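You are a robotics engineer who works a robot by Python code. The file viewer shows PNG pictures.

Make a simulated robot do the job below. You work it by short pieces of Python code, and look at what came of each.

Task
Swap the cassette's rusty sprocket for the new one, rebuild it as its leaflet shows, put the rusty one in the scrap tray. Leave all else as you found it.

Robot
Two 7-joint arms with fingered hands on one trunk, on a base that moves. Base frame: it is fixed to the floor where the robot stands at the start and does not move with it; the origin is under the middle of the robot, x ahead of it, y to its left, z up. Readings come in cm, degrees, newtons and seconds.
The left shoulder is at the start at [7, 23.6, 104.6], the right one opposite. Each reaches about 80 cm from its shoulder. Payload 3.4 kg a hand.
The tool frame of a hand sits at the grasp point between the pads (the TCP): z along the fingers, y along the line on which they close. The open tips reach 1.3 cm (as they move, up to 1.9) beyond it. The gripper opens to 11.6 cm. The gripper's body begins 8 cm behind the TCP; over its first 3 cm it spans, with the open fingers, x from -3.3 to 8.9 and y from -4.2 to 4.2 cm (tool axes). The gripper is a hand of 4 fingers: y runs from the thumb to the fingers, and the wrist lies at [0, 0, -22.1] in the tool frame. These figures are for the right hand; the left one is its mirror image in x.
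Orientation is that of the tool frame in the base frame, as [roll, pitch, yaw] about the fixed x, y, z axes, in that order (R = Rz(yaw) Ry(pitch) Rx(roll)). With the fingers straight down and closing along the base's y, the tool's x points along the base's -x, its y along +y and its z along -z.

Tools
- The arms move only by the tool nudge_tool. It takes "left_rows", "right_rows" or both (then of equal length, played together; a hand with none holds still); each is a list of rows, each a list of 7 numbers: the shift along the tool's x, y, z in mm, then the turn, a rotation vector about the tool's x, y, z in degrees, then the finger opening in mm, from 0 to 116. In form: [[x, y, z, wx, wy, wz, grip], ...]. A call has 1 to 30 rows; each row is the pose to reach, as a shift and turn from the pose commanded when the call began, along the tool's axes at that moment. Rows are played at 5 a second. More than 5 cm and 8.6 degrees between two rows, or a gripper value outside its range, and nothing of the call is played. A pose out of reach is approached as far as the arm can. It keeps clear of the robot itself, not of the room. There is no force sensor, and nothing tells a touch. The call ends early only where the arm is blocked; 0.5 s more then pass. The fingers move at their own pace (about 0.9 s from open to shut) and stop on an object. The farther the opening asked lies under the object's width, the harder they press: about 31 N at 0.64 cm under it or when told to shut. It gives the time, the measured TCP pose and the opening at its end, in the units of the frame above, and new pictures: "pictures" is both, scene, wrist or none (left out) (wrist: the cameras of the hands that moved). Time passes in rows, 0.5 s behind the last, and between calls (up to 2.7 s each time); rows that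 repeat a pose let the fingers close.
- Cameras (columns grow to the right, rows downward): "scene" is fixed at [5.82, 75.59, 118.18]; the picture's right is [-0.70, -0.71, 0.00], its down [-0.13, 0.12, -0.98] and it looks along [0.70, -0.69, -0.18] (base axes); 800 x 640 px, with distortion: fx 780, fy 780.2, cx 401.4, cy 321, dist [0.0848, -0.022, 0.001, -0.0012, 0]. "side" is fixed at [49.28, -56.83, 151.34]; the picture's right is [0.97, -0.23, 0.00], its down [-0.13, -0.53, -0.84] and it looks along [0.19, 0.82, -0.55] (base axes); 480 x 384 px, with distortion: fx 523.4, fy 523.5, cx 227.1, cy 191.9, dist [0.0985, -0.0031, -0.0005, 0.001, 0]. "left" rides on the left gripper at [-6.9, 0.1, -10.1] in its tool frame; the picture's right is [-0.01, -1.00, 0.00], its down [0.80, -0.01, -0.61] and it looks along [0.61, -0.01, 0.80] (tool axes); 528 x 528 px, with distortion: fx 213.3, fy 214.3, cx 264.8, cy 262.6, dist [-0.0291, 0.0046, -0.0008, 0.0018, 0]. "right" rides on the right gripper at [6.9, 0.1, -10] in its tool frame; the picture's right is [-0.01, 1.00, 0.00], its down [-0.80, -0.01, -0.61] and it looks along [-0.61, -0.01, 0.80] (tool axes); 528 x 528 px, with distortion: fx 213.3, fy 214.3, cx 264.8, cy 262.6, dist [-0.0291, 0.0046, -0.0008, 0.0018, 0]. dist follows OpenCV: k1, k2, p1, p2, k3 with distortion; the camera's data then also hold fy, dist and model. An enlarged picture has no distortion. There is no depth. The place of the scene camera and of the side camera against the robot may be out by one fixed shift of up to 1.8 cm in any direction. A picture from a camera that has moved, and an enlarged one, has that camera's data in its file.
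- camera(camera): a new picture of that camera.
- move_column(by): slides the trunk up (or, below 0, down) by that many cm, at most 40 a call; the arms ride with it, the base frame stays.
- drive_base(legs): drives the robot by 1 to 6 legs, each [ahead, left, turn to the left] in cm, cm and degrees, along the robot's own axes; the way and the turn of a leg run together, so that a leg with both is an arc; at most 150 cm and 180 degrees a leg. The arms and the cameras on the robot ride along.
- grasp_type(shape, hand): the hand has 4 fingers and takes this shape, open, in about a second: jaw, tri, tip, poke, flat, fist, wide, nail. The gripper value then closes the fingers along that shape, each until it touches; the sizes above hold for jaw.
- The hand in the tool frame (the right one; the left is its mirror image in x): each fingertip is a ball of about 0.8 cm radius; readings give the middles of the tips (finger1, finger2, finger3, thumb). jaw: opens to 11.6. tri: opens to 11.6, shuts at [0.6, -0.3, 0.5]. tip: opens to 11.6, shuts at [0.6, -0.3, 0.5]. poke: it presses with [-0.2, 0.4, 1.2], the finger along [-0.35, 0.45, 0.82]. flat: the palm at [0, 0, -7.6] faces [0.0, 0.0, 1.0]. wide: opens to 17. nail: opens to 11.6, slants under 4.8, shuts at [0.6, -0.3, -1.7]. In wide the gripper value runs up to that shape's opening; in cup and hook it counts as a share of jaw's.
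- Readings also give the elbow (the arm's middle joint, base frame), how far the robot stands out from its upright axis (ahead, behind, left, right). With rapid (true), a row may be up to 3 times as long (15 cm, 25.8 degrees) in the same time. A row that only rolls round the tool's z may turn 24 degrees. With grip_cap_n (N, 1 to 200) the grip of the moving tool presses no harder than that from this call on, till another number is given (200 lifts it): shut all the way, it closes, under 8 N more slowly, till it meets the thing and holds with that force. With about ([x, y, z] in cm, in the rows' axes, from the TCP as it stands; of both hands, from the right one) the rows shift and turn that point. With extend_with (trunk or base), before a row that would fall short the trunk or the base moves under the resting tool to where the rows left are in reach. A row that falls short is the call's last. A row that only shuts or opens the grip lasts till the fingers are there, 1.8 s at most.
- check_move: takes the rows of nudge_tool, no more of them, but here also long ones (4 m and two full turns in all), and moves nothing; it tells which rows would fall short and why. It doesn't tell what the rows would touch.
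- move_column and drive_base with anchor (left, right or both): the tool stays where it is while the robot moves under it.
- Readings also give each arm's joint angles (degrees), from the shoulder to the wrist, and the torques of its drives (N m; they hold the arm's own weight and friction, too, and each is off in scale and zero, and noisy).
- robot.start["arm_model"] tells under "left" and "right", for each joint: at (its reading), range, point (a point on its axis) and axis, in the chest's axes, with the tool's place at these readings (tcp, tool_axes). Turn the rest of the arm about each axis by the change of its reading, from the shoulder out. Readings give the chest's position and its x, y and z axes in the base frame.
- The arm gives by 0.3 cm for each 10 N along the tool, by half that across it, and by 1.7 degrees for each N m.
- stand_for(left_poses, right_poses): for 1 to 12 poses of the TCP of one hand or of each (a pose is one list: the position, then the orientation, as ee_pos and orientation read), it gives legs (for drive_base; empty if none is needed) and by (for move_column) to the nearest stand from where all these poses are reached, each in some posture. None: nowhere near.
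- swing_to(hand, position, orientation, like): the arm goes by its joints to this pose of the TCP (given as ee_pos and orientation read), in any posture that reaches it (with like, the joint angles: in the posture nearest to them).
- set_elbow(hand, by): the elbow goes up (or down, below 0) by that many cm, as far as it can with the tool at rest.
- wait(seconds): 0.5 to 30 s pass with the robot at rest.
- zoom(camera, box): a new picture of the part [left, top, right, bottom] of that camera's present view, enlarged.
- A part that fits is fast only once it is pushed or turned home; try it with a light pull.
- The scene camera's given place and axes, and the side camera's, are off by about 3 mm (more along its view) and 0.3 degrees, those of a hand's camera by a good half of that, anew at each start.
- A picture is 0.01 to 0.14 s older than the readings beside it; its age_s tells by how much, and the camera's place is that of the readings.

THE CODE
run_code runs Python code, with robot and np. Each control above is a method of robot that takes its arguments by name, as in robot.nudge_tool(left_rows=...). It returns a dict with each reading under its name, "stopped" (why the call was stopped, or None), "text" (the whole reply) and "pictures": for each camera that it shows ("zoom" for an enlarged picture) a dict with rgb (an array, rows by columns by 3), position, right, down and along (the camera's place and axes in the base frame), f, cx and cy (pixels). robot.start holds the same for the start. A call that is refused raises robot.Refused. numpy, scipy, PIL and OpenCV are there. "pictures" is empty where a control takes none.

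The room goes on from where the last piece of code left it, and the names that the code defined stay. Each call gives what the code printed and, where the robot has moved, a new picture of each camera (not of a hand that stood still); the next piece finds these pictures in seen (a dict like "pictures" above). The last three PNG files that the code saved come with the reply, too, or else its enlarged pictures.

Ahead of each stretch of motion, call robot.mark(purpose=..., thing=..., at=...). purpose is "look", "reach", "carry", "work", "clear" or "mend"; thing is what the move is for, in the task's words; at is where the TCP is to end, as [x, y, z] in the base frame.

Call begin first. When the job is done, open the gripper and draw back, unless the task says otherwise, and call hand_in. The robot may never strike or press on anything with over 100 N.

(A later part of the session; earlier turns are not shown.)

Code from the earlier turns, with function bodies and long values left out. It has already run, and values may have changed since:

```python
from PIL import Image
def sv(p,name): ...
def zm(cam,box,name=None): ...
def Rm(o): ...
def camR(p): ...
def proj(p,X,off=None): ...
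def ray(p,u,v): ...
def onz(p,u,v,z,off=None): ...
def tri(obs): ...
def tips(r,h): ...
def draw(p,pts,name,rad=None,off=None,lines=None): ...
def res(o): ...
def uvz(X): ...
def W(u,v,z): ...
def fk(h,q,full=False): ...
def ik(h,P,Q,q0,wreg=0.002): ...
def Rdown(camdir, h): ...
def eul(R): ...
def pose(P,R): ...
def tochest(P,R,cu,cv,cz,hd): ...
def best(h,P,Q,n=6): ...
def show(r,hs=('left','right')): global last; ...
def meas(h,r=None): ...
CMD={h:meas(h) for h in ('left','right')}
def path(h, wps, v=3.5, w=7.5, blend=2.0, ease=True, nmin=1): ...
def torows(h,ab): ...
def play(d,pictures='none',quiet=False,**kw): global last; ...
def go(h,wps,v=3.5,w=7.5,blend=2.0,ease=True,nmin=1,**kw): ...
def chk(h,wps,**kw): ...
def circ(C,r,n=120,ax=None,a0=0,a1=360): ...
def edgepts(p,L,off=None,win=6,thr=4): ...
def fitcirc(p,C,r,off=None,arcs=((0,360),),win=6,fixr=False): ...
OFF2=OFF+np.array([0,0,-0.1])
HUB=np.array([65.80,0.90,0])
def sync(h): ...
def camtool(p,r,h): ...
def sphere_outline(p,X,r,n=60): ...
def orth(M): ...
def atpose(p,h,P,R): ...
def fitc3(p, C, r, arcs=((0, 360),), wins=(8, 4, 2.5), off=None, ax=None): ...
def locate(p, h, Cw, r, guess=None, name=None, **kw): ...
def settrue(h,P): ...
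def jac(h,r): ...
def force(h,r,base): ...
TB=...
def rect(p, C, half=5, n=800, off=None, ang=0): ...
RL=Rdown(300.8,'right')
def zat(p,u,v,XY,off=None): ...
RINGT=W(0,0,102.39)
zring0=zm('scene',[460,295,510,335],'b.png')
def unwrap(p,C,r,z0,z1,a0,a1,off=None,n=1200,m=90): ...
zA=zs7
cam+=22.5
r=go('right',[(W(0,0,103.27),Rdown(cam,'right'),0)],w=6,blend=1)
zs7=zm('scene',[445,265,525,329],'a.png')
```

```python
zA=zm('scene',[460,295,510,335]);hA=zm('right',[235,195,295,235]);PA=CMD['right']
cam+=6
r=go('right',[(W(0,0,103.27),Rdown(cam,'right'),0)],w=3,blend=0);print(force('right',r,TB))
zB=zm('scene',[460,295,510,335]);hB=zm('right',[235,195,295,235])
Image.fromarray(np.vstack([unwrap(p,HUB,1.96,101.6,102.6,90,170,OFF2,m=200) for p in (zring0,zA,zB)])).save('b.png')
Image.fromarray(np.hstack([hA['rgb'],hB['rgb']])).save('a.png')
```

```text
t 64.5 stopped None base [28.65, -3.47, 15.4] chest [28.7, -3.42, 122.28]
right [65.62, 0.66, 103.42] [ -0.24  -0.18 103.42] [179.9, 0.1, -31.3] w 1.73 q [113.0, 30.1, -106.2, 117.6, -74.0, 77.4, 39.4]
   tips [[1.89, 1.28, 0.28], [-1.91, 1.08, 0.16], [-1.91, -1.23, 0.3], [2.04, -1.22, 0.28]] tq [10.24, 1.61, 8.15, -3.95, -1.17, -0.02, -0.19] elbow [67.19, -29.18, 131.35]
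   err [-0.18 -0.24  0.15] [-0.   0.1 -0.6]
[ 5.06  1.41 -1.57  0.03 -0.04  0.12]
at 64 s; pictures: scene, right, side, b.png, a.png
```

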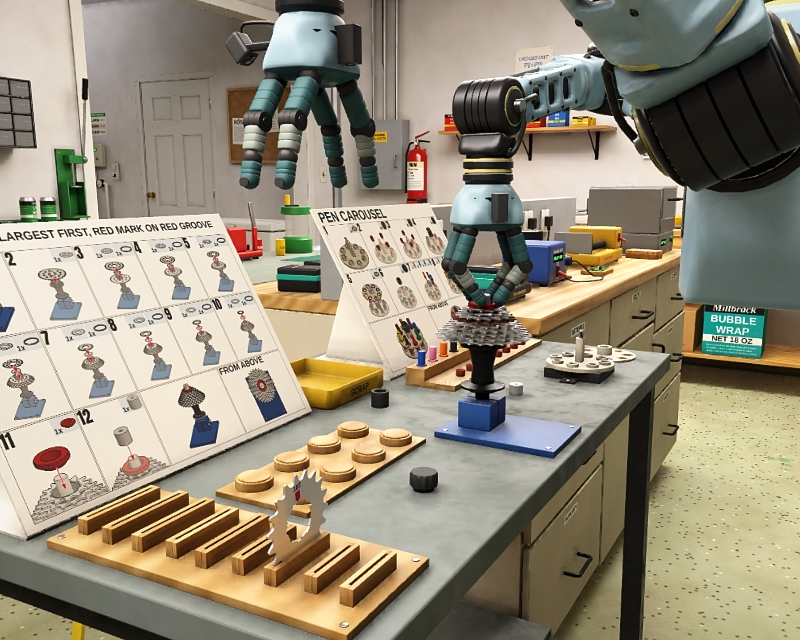

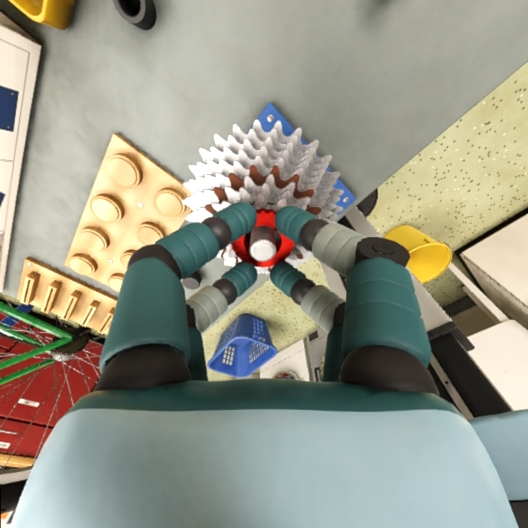

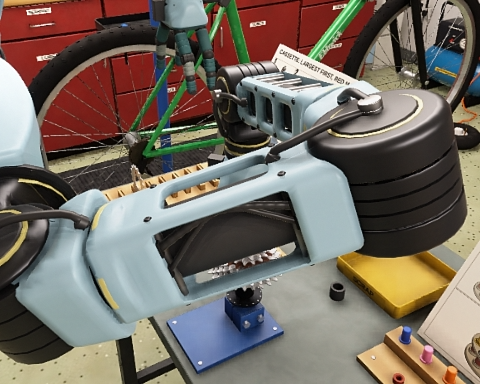

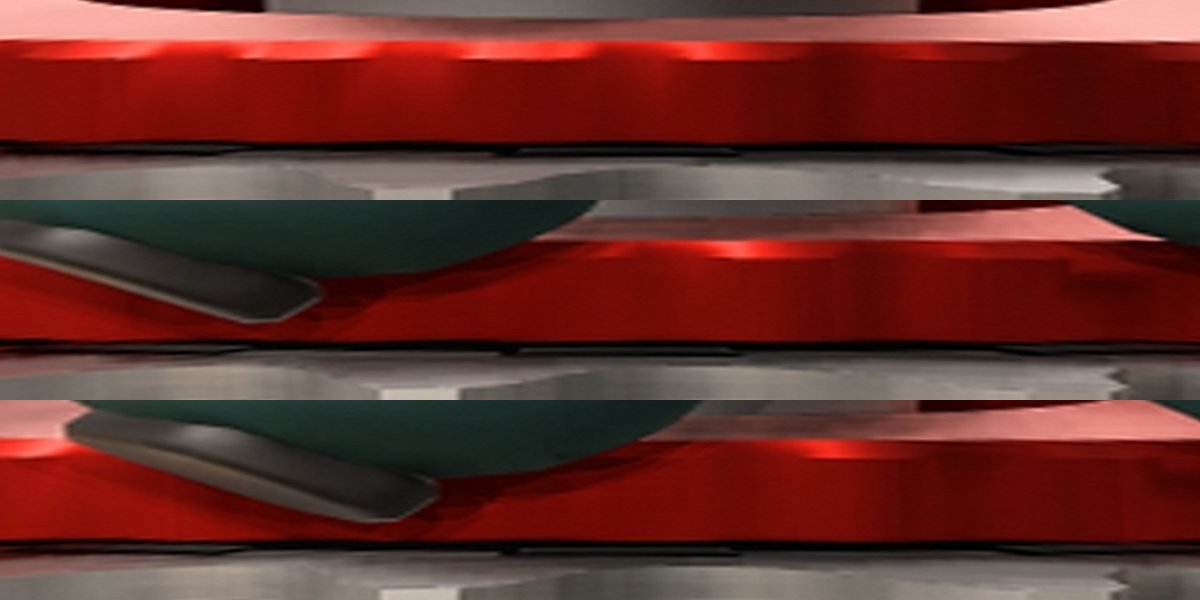

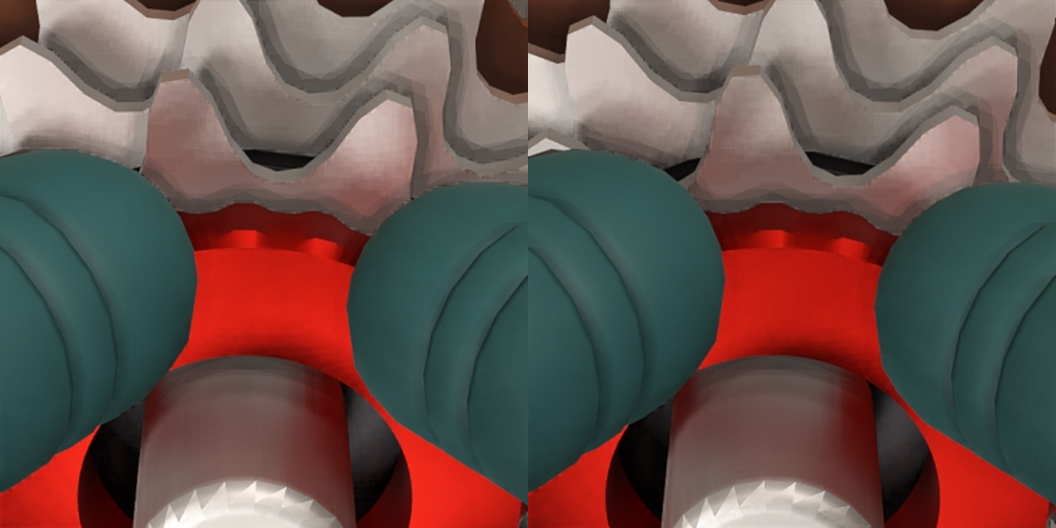

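```python
def roll(h,P0,P1,c0,c1,g,step=16,blend=1.5):
    n=int(np.ceil(abs(c1-c0)/step+blend));out=[]
    for i in range(1,n+1):
        s=np.clip((i-np.linspace(0,blend,9))/(n-blend),0,1).mean() if i<n else 1
        out.append((P0+(P1-P0)*s,Rdown(c0+(c1-c0)*s,h),g))
    return out
settrue('right',CMD['right'][0]+[0.08,0.05,0])
P0=CMD['right'][0];P1=W(0,0,103.33)
r=play({'right':roll('right',P0,P1,cam,cam+153,0,step=8.4)});cam+=153;print(force('right',r,TB))
zB=zm('scene',[460,295,510,335],'a.png');hB=zm('right',[190,160,340,310],'c.png')
Image.fromarray(np.vstack([unwrap(p,HUB,1.96,101.6,102.9,90,170,OFF2,m=260) for p in (zring0,zB)])).save('b.png')
```

```text
t 68.8 stopped None base [28.65, -3.47, 15.4] chest [29.08, -3.51, 122.43]
right [66.08, 0.78, 103.29] [  0.24  -0.19 103.29] [179.9, -0.1, 122.0] w 1.7 q [103.8, 31.9, -97.2, 117.8, -79.8, 84.7, -111.9]
   tips [[1.89, 1.28, 0.28], [-1.91, 1.08, 0.16], [-1.91, -1.18, 0.25], [2.04, -1.22, 0.28]] tq [8.41, -1.81, 8.21, -0.63, 1.23, -0.39, -0.14] elbow [68.05, -29.77, 127.89]
   err [ 0.28 -0.12 -0.04] [ 0.1 -0.  -0.3]
[-6.27  1.84 -1.36 -0.06 -0.08  0.08]
at 69 s; pictures: scene, right, side, a.png, c.png, b.png
```

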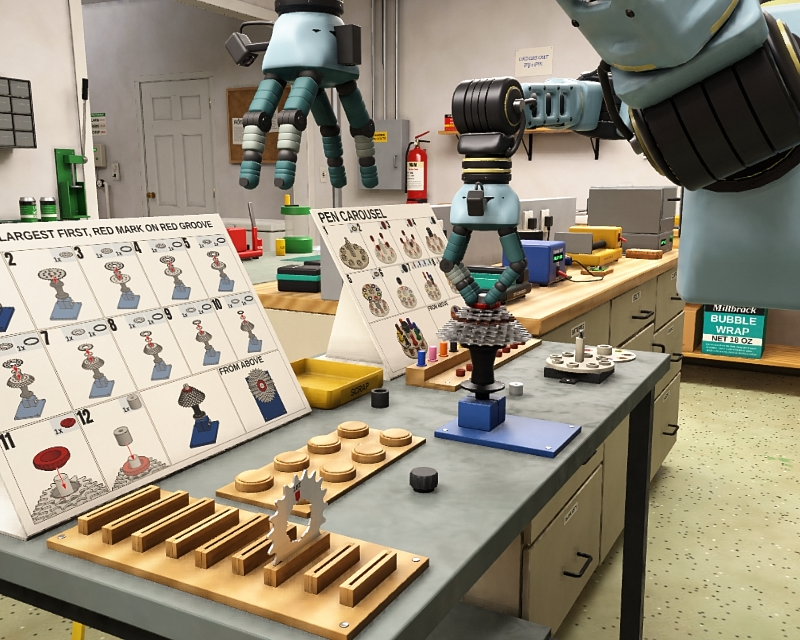

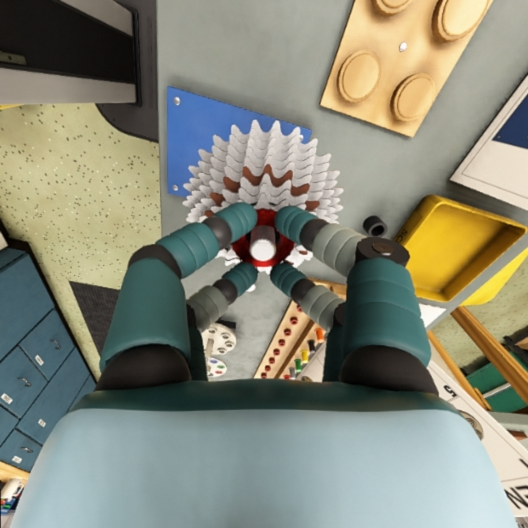

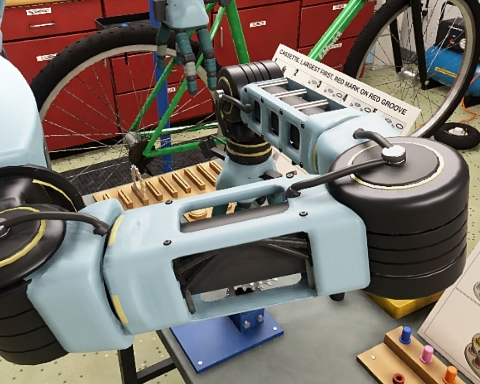

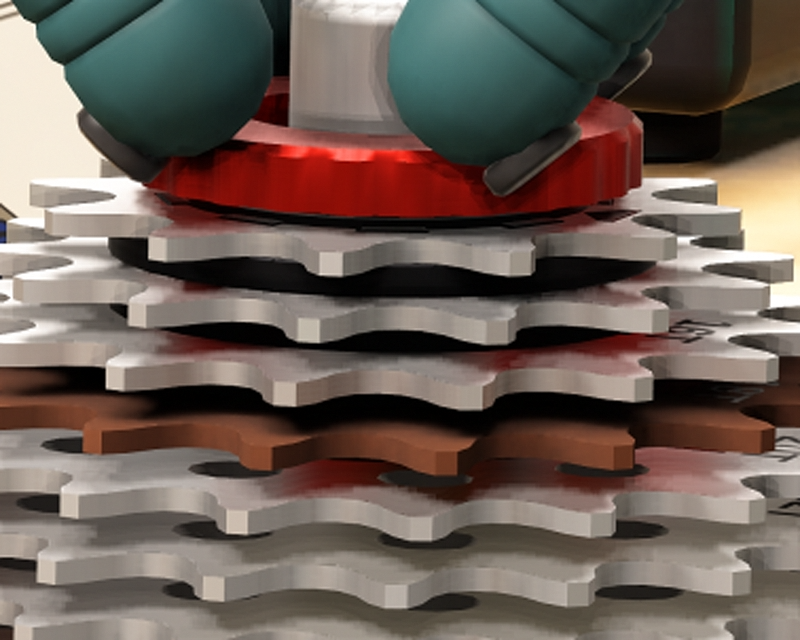

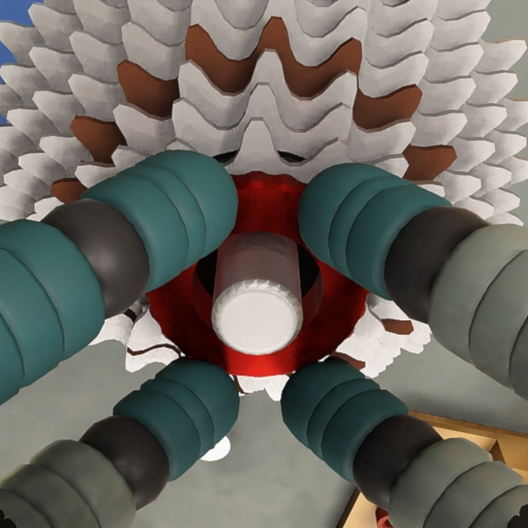

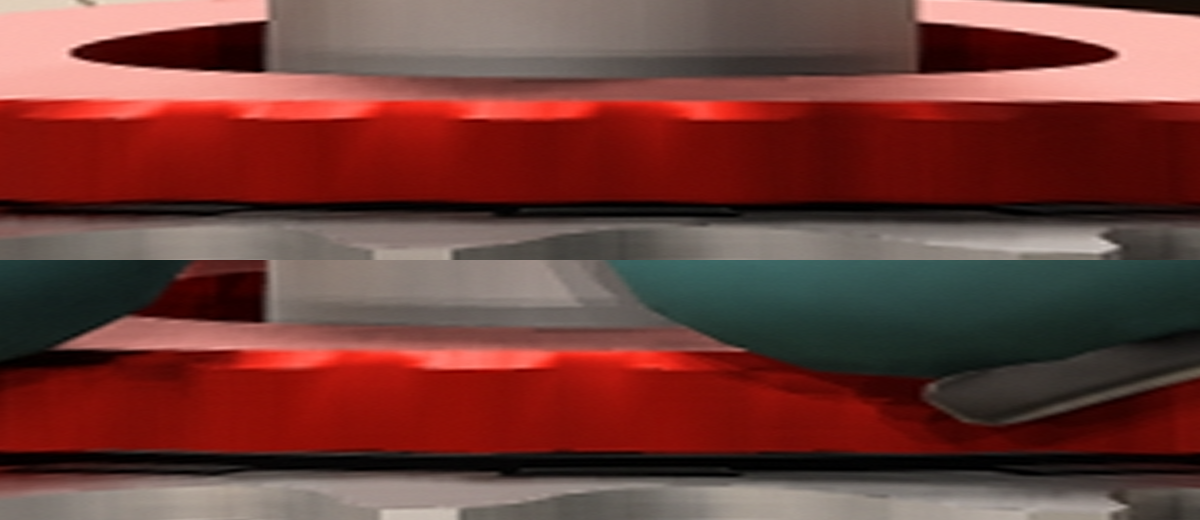

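```python
turned=176
P0=CMD['right'][0];P1=W(0,0,103.38)
r=play({'right':roll('right',P0,P1,cam,cam+42,0,step=16,blend=1)});cam+=42;turned+=42;print(force('right',r,TB))
r=go('right',[(None,None,31)],ease=False,quiet=True)
r=play({'right':roll('right',P1,P1,cam,cam-315,31,step=23)});cam-=315
zB=zm('scene',[460,295,510,335],'a.png');hB=zm('right',[190,160,340,310],'c.png')
P,R=CMD['right'];qq=atpose(hB,'right',P,R);print(fitcirc(qq,RINGT+[0,0,0.06],1.15,arcs=((cam-110,cam+110),),win=8))
```

```text
t 70.0 stopped None base [28.65, -3.47, 15.4] chest [29.08, -3.32, 122.51]
right [66.06, 0.82, 103.34] [  0.23  -0.15 103.34] [179.5, 0.2, 163.9] w 1.7 q [101.5, 32.2, -95.2, 118.1, -81.4, 86.0, -153.5]
   tips [[1.89, 1.28, 0.28], [-1.91, 1.08, 0.16], [-1.91, -1.18, 0.25], [2.04, -1.22, 0.28]] tq [8.15, -0.45, 7.64, -0.42, 1.33, 0.34, -0.21] elbow [68.04, -29.61, 127.18]
   err [ 0.26 -0.08 -0.04] [ 0.4 -0.3 -0.4]
[-5.84 -1.89 -0.99  0.01 -0.03  0.14]
t 75.2 stopped None base [28.65, -3.47, 15.4] chest [28.93, -3.42, 122.36]
right [65.83, 0.75, 103.36] [ -0.01  -0.15 103.36] [179.8, -0.1, -150.8] w 3.1 q [123.4, 26.8, -116.3, 117.9, -67.0, 68.7, 156.0]
   tips [[1.93, 2.39, 0.52], [-1.92, 2.36, 0.54], [-1.88, -2.39, 0.42], [1.85, -2.46, 0.51]] tq [10.03, 0.0, 7.36, -3.48, 0.18, 0.21, -0.12] elbow [65.56, -28.12, 135.51]
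   err [ 0.03 -0.15 -0.02] [ 0.1  0.2 -0.1]
(array([ 65.863,   0.954, 102.45 ]), np.float64(1.1438649512307832), 0.002783060826131001)
at 75 s; pictures: scene, right, side, a.png, c.png
```

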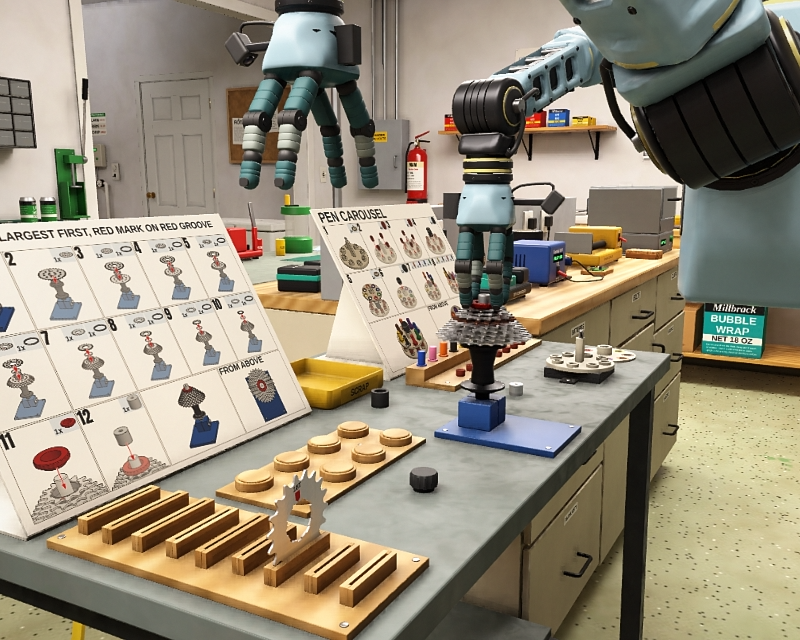

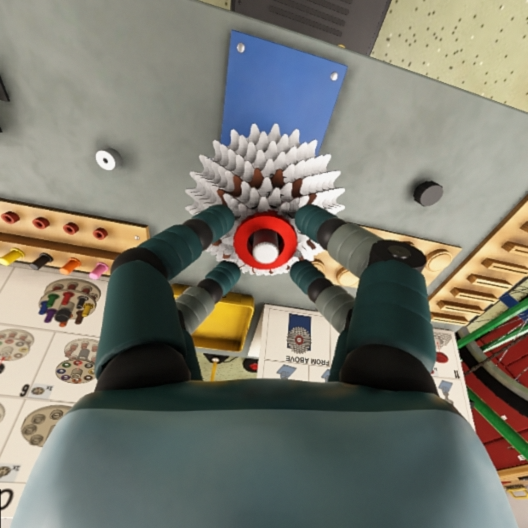

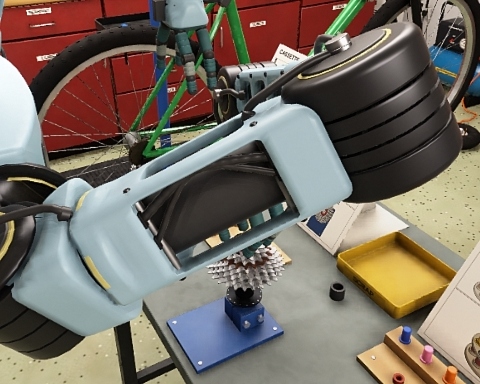

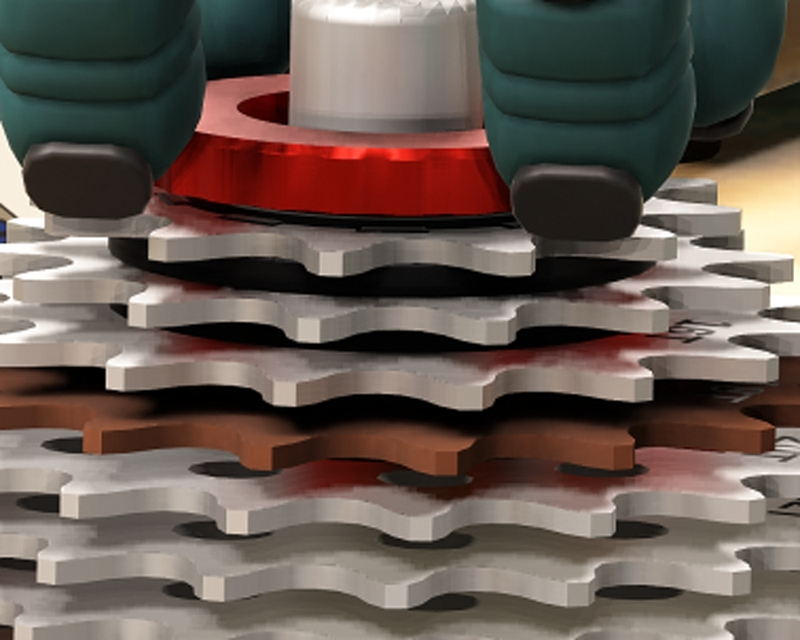

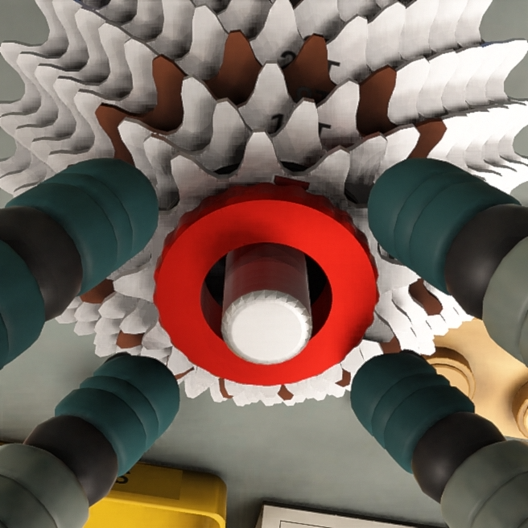

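```python
def ringz(p):
    # height of the ring's top edge at the front, from the scene camera
    u=unwrap(p,HUB,1.93,101.6,103.6,110,150,OFF2,n=200,m=400).astype(float)
    g=np.median(u[...,1]-0*u[...,0],axis=1);red=np.median(u[...,0]-2.5*u[...,1],axis=1)
    idx=np.where(red>10)[0];return round(103.6-idx[0]*2/399,3),round(103.6-idx[-1]*2/399,3)
print(ringz(zring0),ringz(zB))
settrue('right',CMD['right'][0]+[-0.03,-0.03,0.04])
P0=W(0,0,103.34)
r=go('right',[(P0,None,0)],ease=False,nmin=3,grip_cap_n=14)
r=play({'right':roll('right',P0,P0+[0,0,0.2],cam,cam+315,0,step=18)});cam+=315;turned+=315;print(force('right',r,TB))
zB=zm('scene',[460,295,510,335],'a.png');hB=zm('right',[190,160,340,310],'c.png');print(ringz(zB))
```

```text
(np.float64(102.387), np.float64(101.876)) (np.float64(102.452), np.float64(101.936))
t 76.8 stopped None base [28.65, -3.47, 15.4] chest [28.9, -3.42, 122.37]
right [65.82, 0.79, 103.48] [ -0.01  -0.11 103.48] [179.9, -0.1, -150.7] w 1.37 q [123.4, 26.6, -116.1, 117.7, -66.9, 68.8, 155.9]
   tips [[1.9, 1.14, 0.32], [-1.9, 1.33, 0.38], [-1.95, -1.41, 0.32], [1.9, -1.23, 0.41]] tq [8.72, -0.38, 6.68, -2.68, 0.23, 0.08, -0.07] elbow [65.57, -28.39, 135.38]
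   err [ 0.02 -0.11  0.14] [ 0.   0.1 -0. ]
t 81.1 stopped None base [28.65, -3.47, 15.4] chest [29.05, -3.37, 122.46]
right [65.82, 0.87, 103.53] [  0.01  -0.03 103.53] [180.0, -0.1, 164.2] w 1.3 q [101.1, 32.1, -94.3, 117.8, -81.1, 86.9, -153.7]
   tips [[1.9, 1.14, 0.32], [-1.82, 1.23, 0.41], [-1.85, -1.3, 0.27], [1.87, -1.11, 0.41]] tq [10.02, -0.32, 8.49, -1.92, 0.43, 0.56, -0.17] elbow [68.44, -29.83, 126.88]
   err [ 0.02 -0.03 -0.01] [ 0.   0.1 -0.1]
[-2.04 -1.6   2.05 -0.08 -0.1   0.11]
(np.float64(102.342), np.float64(101.931))
at 81 s; pictures: scene, right, side, a.png, c.png
```

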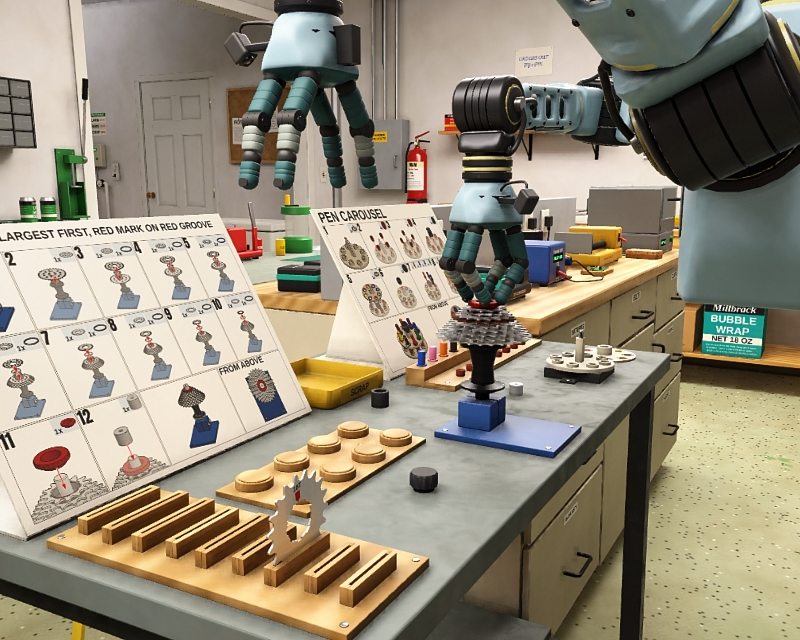

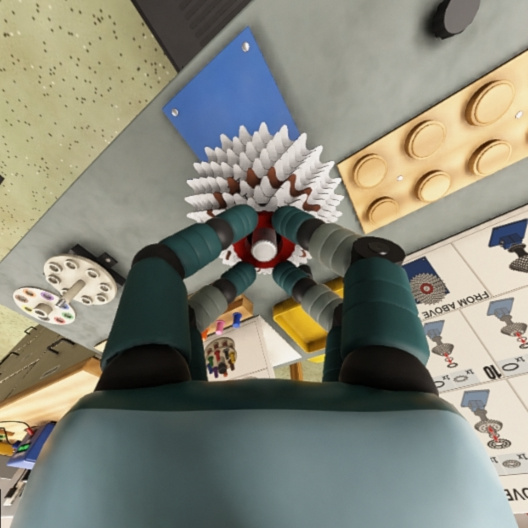

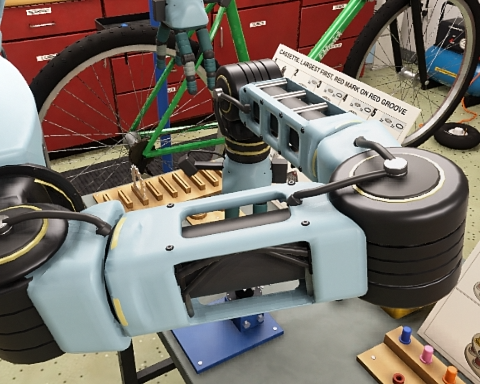

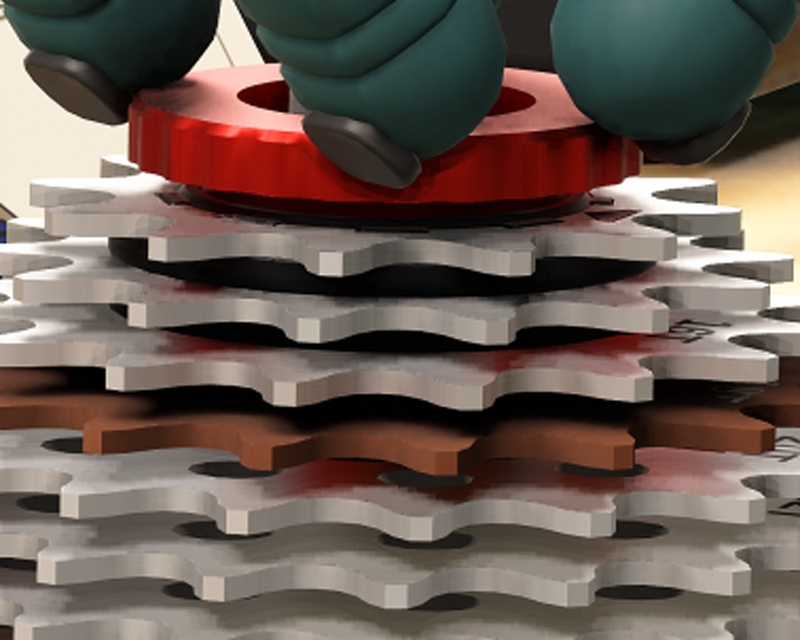

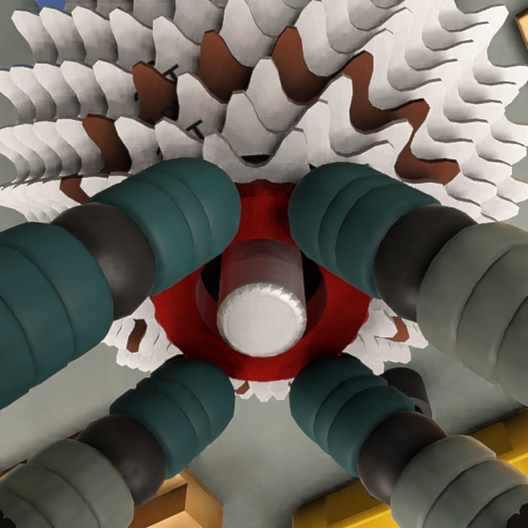

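```python
P0=CMD['right'][0]
r=play({'right':roll('right',P0,P0+[0,0,0.16],cam,cam+14,0,step=7,blend=0.5)});cam+=14;turned+=14;print(force('right',r,TB))
zB=zm('scene',[460,295,510,335],'a.png')
```

```text
t 82.0 stopped None base [28.65, -3.47, 15.4] chest [29.02, -3.42, 122.51]
right [65.81, 0.87, 103.53] [  0.    -0.03 103.53] [179.9, -0.1, 178.1] w 1.3 q [101.0, 31.9, -94.4, 117.6, -81.0, 87.0, -167.6]
   tips [[1.9, 1.14, 0.32], [-1.82, 1.23, 0.41], [-1.85, -1.3, 0.27], [1.87, -1.11, 0.41]] tq [11.32, 0.13, 9.93, -2.7, -0.11, 0.25, -0.17] elbow [68.22, -29.41, 126.93]
   err [ 0.01 -0.03 -0.17] [ 0.1  0.1 -0.2]
[ 0.08  0.11  5.1  -0.06 -0.1   0.11]
at 82 s; pictures: scene, right, side, a.png
```

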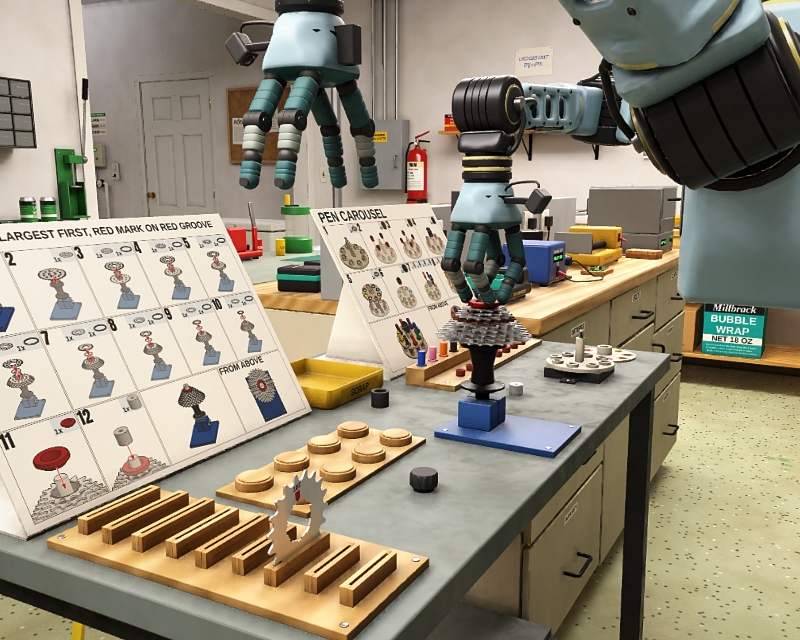

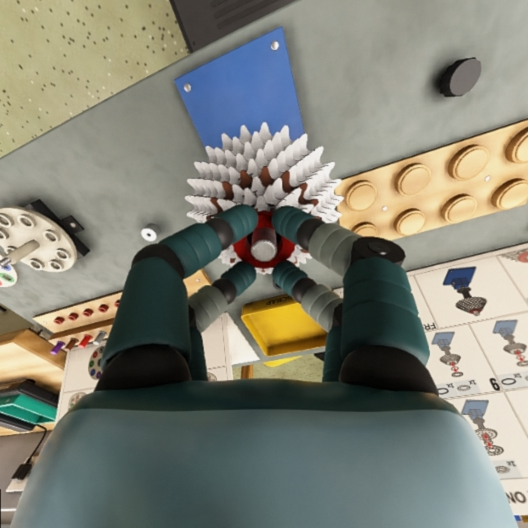

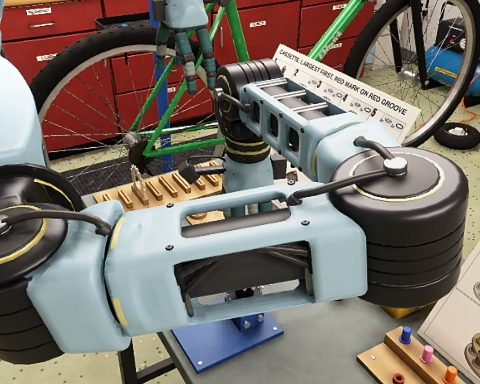

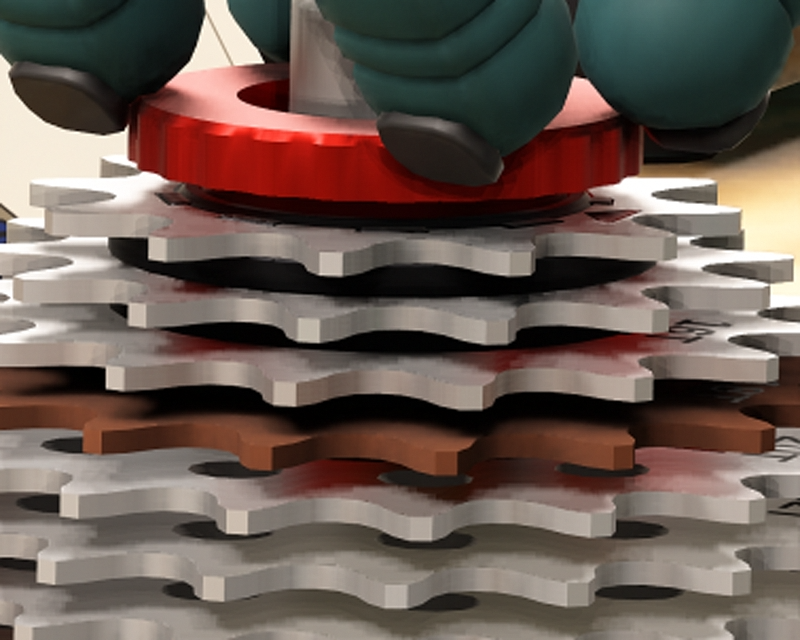

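```python
def stroke(zg,dz,sign=1,ang=328,lift=0.0):
    global cam,turned
    P0=CMD['right'][0];Pg=W(0,0,zg)
    r=go('right',[(None,None,31)],ease=False,quiet=True)
    r=play({'right':roll('right',P0,Pg,cam,cam-sign*ang,31,step=23)},quiet=True);cam-=sign*ang
    print('back',r['right_joint angles'][6],r['right_fingertips'])
    r=go('right',[(Pg,None,0)],ease=False,nmin=3,grip_cap_n=14,quiet=True);print('grip',r['right_fingertips'],force('right',r,TB))
    ab=roll('right',Pg+[0,0,lift],Pg+[0,0,lift+dz],cam,cam+sign*ang,0,step=18)
    r=play({'right':ab});cam+=sign*ang;turned+=sign*ang;print(turned,force('right',r,TB))
    return r
r=stroke(103.33,0.12,lift=0.2)
zB=zm('scene',[460,285,510,325],'a.png');hB=zm('right',[190,160,340,310],'c.png')
```

```text
back 155.2 [[1.83, 2.39, 0.52], [-1.92, 2.43, 0.48], [-1.96, -2.42, 0.44], [1.93, -2.47, 0.53]]
grip [[1.89, 1.2, 0.32], [-1.95, 1.3, 0.28], [-1.93, -1.28, 0.27], [1.86, -1.16, 0.23]] [ 0.49  1.23 -5.06 -0.03  0.1  -0.03]
t 92.7 stopped None base [28.65, -3.47, 15.4] chest [28.88, -3.42, 122.46]
right [65.8, 0.83, 103.71] [ -0.02  -0.07 103.71] [179.8, 0.0, 178.2] w 1.53 q [99.9, 32.2, -93.3, 117.7, -81.7, 87.7, -167.8]
   tips [[1.89, 1.2, 0.32], [-1.95, 1.3, 0.28], [-1.93, -1.28, 0.27], [1.95, -1.06, 0.33]] tq [10.44, -0.45, 7.9, -1.91, -0.11, 0.02, -0.12] elbow [68.3, -29.72, 126.64]
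   err [ 0.   -0.07  0.06] [ 0.2 -0.  -0.1]
875 [-0.54  1.04 -0.26 -0.06 -0.19  0.07]
at 93 s; pictures: scene, side, a.png, c.png
```

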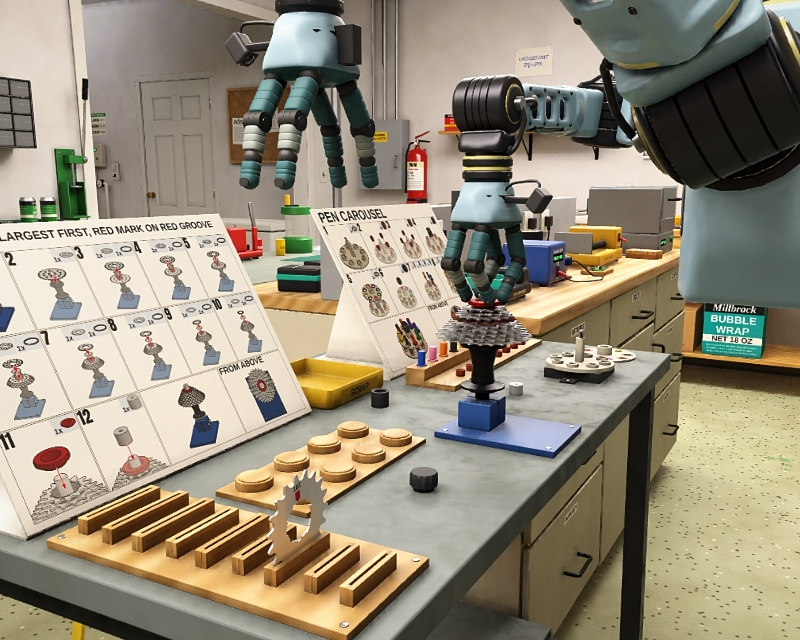

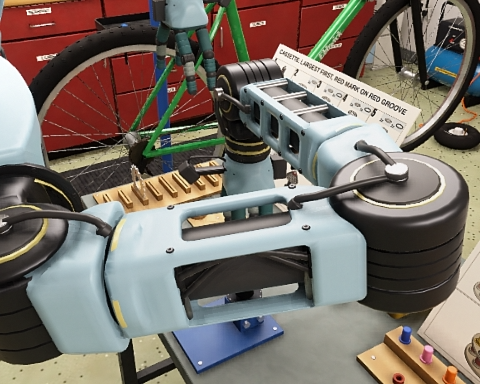

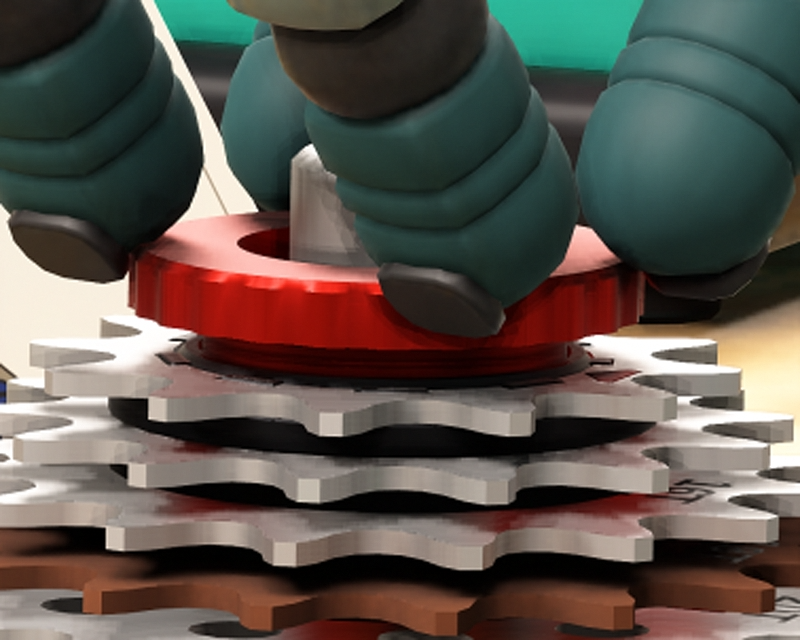

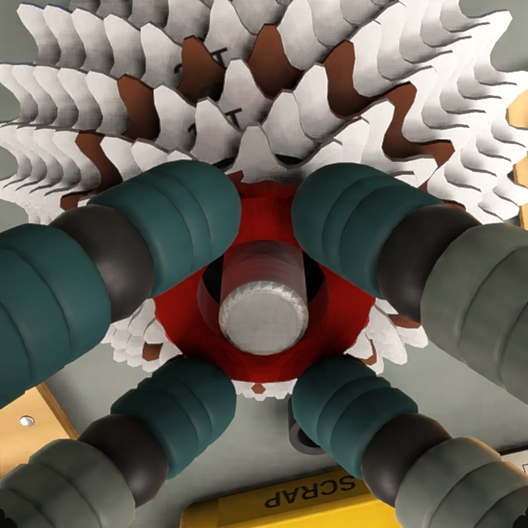

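```python
P0=CMD['right'][0]
r=go('right',[(P0+[0,0,0.2],None,0)],ease=False,nmin=2);print(force('right',r,TB))
zB=zm('scene',[460,285,510,325],'a.png')
```

```text
t 93.6 stopped None base [28.65, -3.47, 15.4] chest [28.91, -3.44, 122.45]
right [65.8, 0.85, 103.72] [ -0.01  -0.05 103.72] [179.9, -0.1, 178.2] w 1.52 q [100.0, 32.0, -93.3, 117.5, -81.5, 87.8, -167.7]
   tips [[1.89, 1.2, 0.32], [-1.95, 1.3, 0.28], [-1.93, -1.28, 0.27], [1.95, -1.06, 0.33]] tq [12.67, 0.6, 10.92, -3.57, -0.57, -0.07, -0.13] elbow [68.16, -29.81, 126.69]
   err [ 0.   -0.05 -0.13] [ 0.1  0.1 -0.1]
[ 2.08  1.73  7.67 -0.04 -0.08  0.07]
at 94 s; pictures: scene, side, a.png
```

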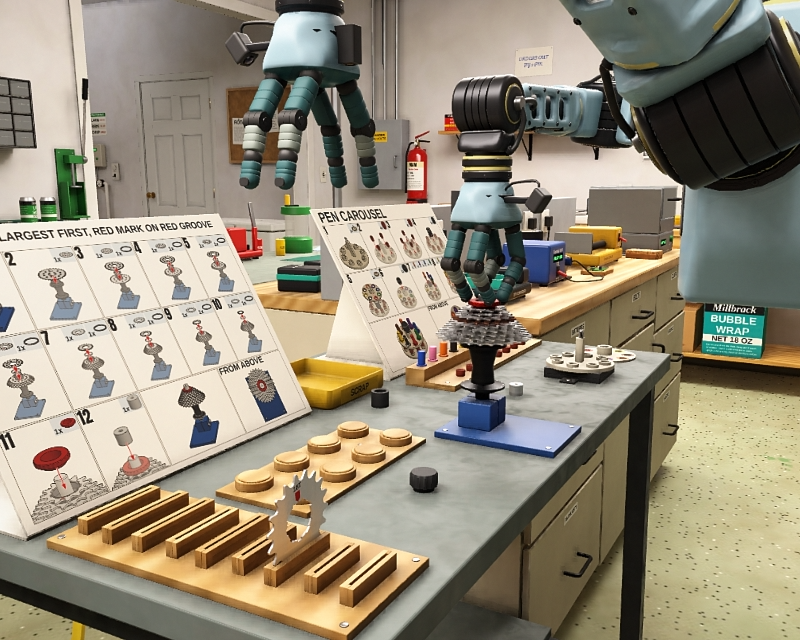

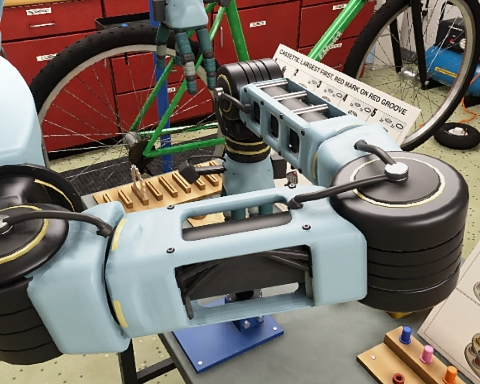

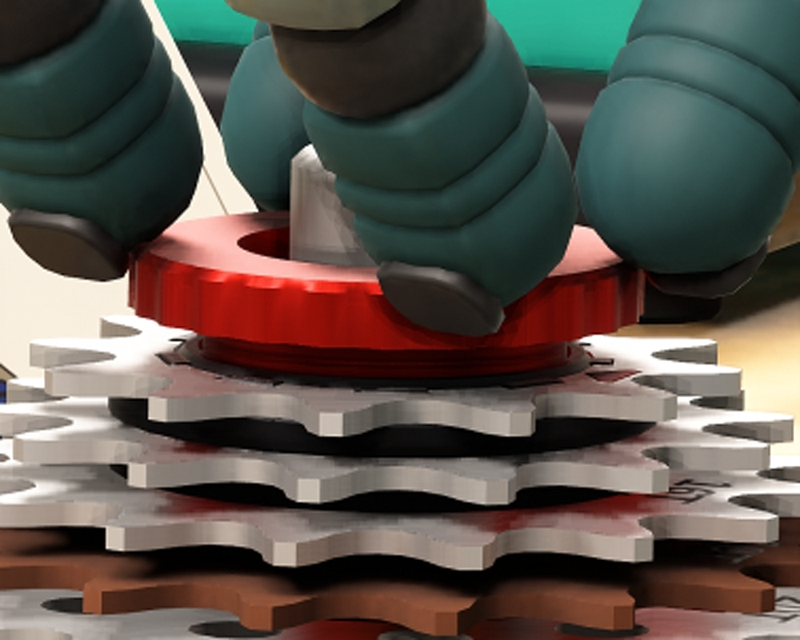

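```python
r=stroke(103.40,0.12,lift=0.33)
zB=zm('scene',[460,285,510,325],'a.png');hB=zm('right',[190,160,340,310],'c.png')
```

```text
back 155.3 [[1.91, 2.42, 0.5], [-1.84, 2.31, 0.5], [-1.88, -2.47, 0.51], [1.9, -2.25, 0.48]]
grip [[1.88, 1.27, 0.33], [-1.88, 1.31, 0.25], [-1.92, -1.27, 0.3], [1.92, -1.19, 0.18]] [-0.08 -0.02 -6.07  0.01  0.1  -0.01]
t 104.5 stopped None base [28.64, -3.47, 15.4] chest [28.92, -3.37, 122.18]
right [65.87, 0.85, 103.61] [  0.05  -0.07 103.61] [179.9, -0.2, 178.3] w 1.68 q [100.5, 32.1, -93.2, 117.6, -81.1, 87.8, -167.9]
   tips [[1.9, 1.25, 0.34], [-1.96, 1.23, 0.25], [-1.92, -1.27, 0.3], [1.92, -1.19, 0.18]] tq [11.23, 0.85, 10.28, -2.58, -0.26, 0.16, -0.16] elbow [68.31, -29.79, 126.63]
   err [ 0.07 -0.05 -0.24] [ 0.1  0.2 -0. ]
1203 [ 0.68  0.22  5.17  0.   -0.1   0.1 ]
at 104 s; pictures: scene, side, a.png, c.png
```

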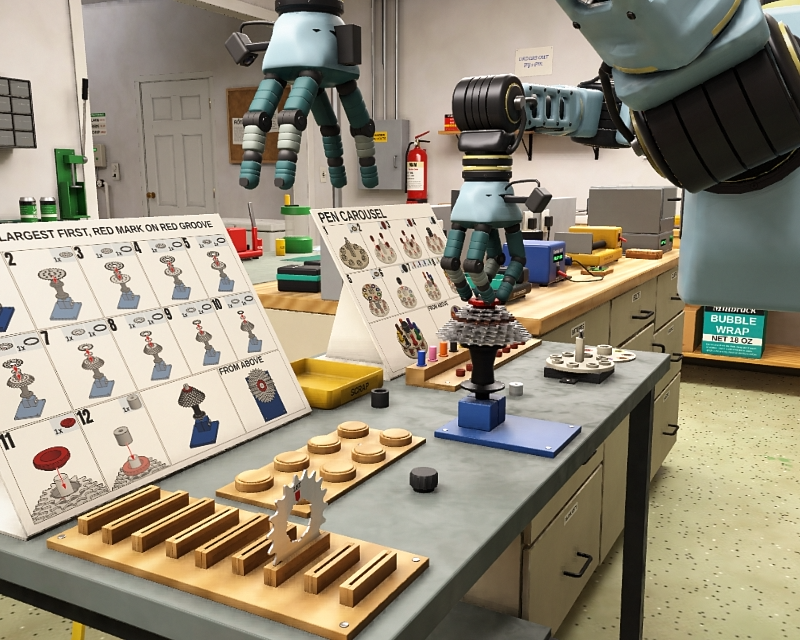

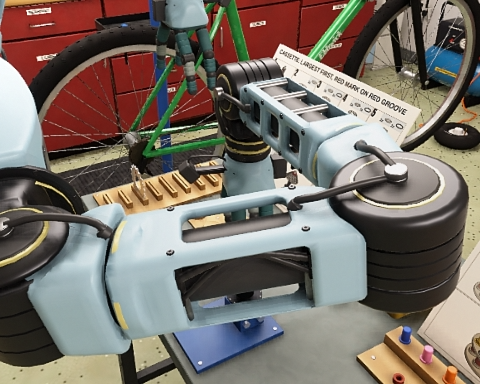

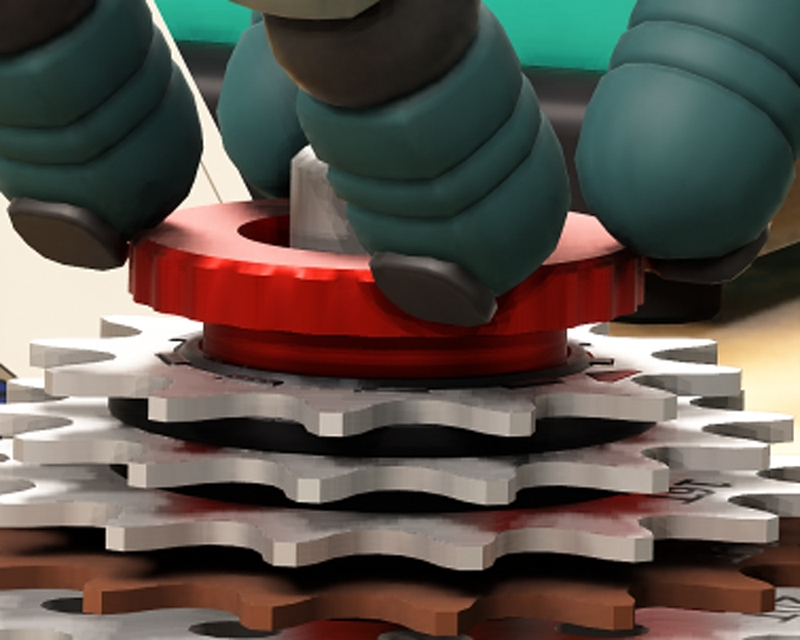

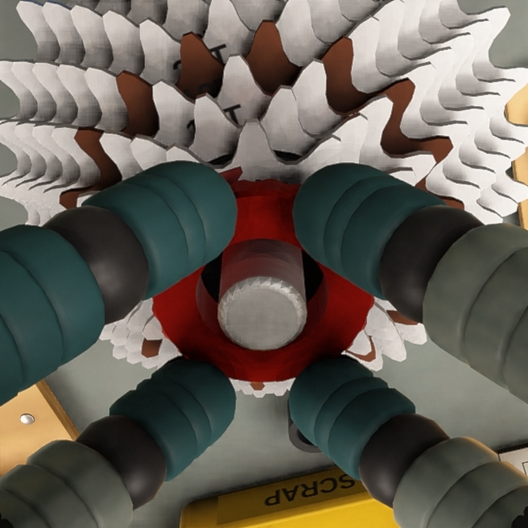

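```python
r=stroke(103.50,0.12,lift=0.33)
zB=zm('scene',[460,285,510,325],'a.png');hB=zm('right',[190,160,340,310],'c.png')
```

```text
back 155.1 [[1.9, 2.36, 0.5], [-1.88, 2.32, 0.47], [-1.81, -2.36, 0.48], [1.81, -2.42, 0.43]]
grip [[1.9, 1.33, 0.25], [-1.91, 1.29, 0.3], [-1.88, -1.38, 0.32], [1.8, -1.4, 0.32]] [ 0.39  0.57 -6.26  0.01  0.08 -0.03]
t 115.2 stopped None base [28.65, -3.47, 15.4] chest [28.96, -3.4, 122.77]
right [66.01, 0.76, 103.88] [  0.16  -0.19 103.88] [179.9, -0.3, 178.4] w 1.6 q [99.4, 32.2, -92.9, 117.7, -81.8, 88.0, -167.9]
   tips [[1.9, 1.33, 0.25], [-1.93, 1.04, 0.31], [-1.95, -1.18, 0.34], [1.86, -1.22, 0.35]] tq [10.64, -0.12, 8.63, -1.43, 0.16, 0.17, -0.13] elbow [68.18, -29.7, 126.73]
   err [ 0.21 -0.14 -0.07] [0.1 0.3 0.1]
1531 [-1.63 -0.04  2.06 -0.03 -0.19  0.08]
at 115 s; pictures: scene, side, a.png, c.png
```

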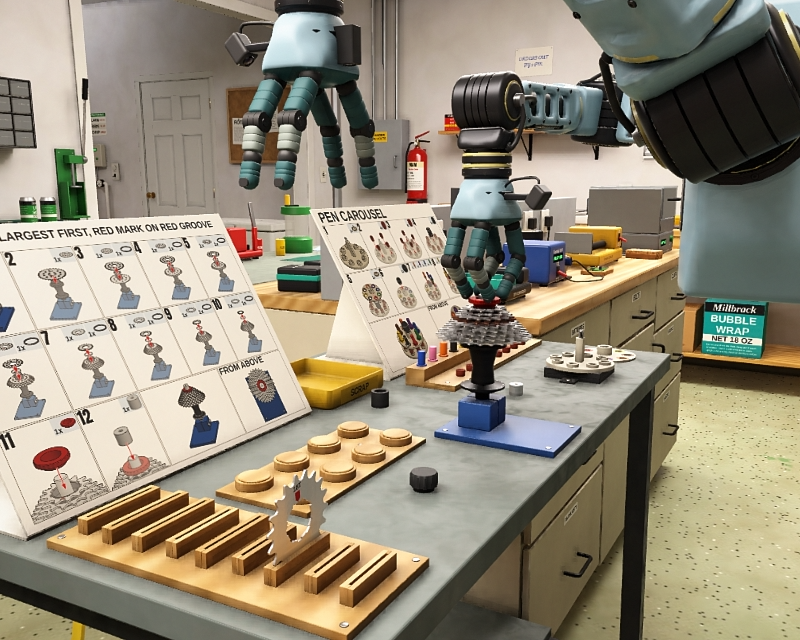

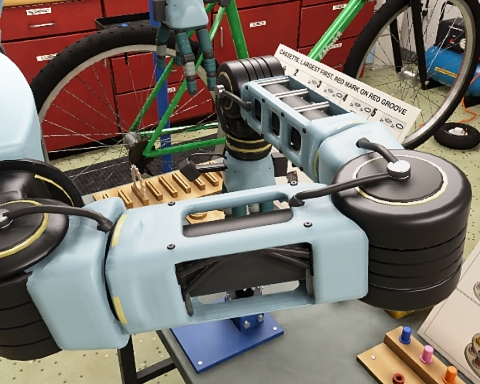

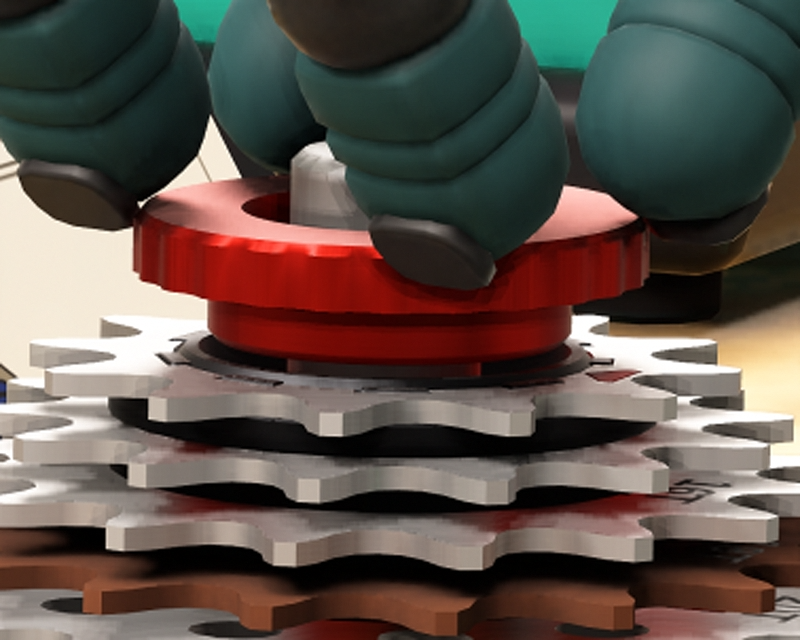

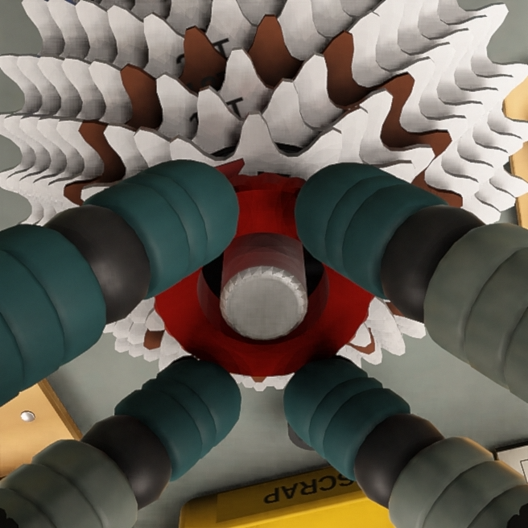

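```python
robot.mark(purpose='carry',thing='red lockring',at=list(W(-4.5,-14.5,88)))
P0=CMD['right'][0]
r=go('right',[(P0+[0,0,2.2],None,0)],v=0.8,blend=1.5)
zB=zm('scene',[455,268,515,316],'a.png');hB=zm('right',[190,120,340,270],'c.png')
```

```text
t 116.5 stopped None base [28.65, -3.47, 15.4] chest [28.99, -3.42, 122.94]
right [65.8, 0.88, 106.01] [ -0.01  -0.02 106.01] [179.9, -0.2, 178.2] w 1.51 q [101.2, 32.0, -90.7, 117.0, -79.2, 90.1, -167.9]
   tips [[1.9, 1.33, 0.25], [-1.93, 1.04, 0.31], [-1.95, -1.18, 0.34], [1.86, -1.22, 0.35]] tq [10.55, 0.73, 8.6, -1.98, 0.24, 0.23, -0.06] elbow [68.36, -29.55, 127.53]
   err [ 0.   -0.02 -0.14] [ 0.1  0.2 -0.1]
at 117 s; pictures: scene, right, side, a.png, c.png
```

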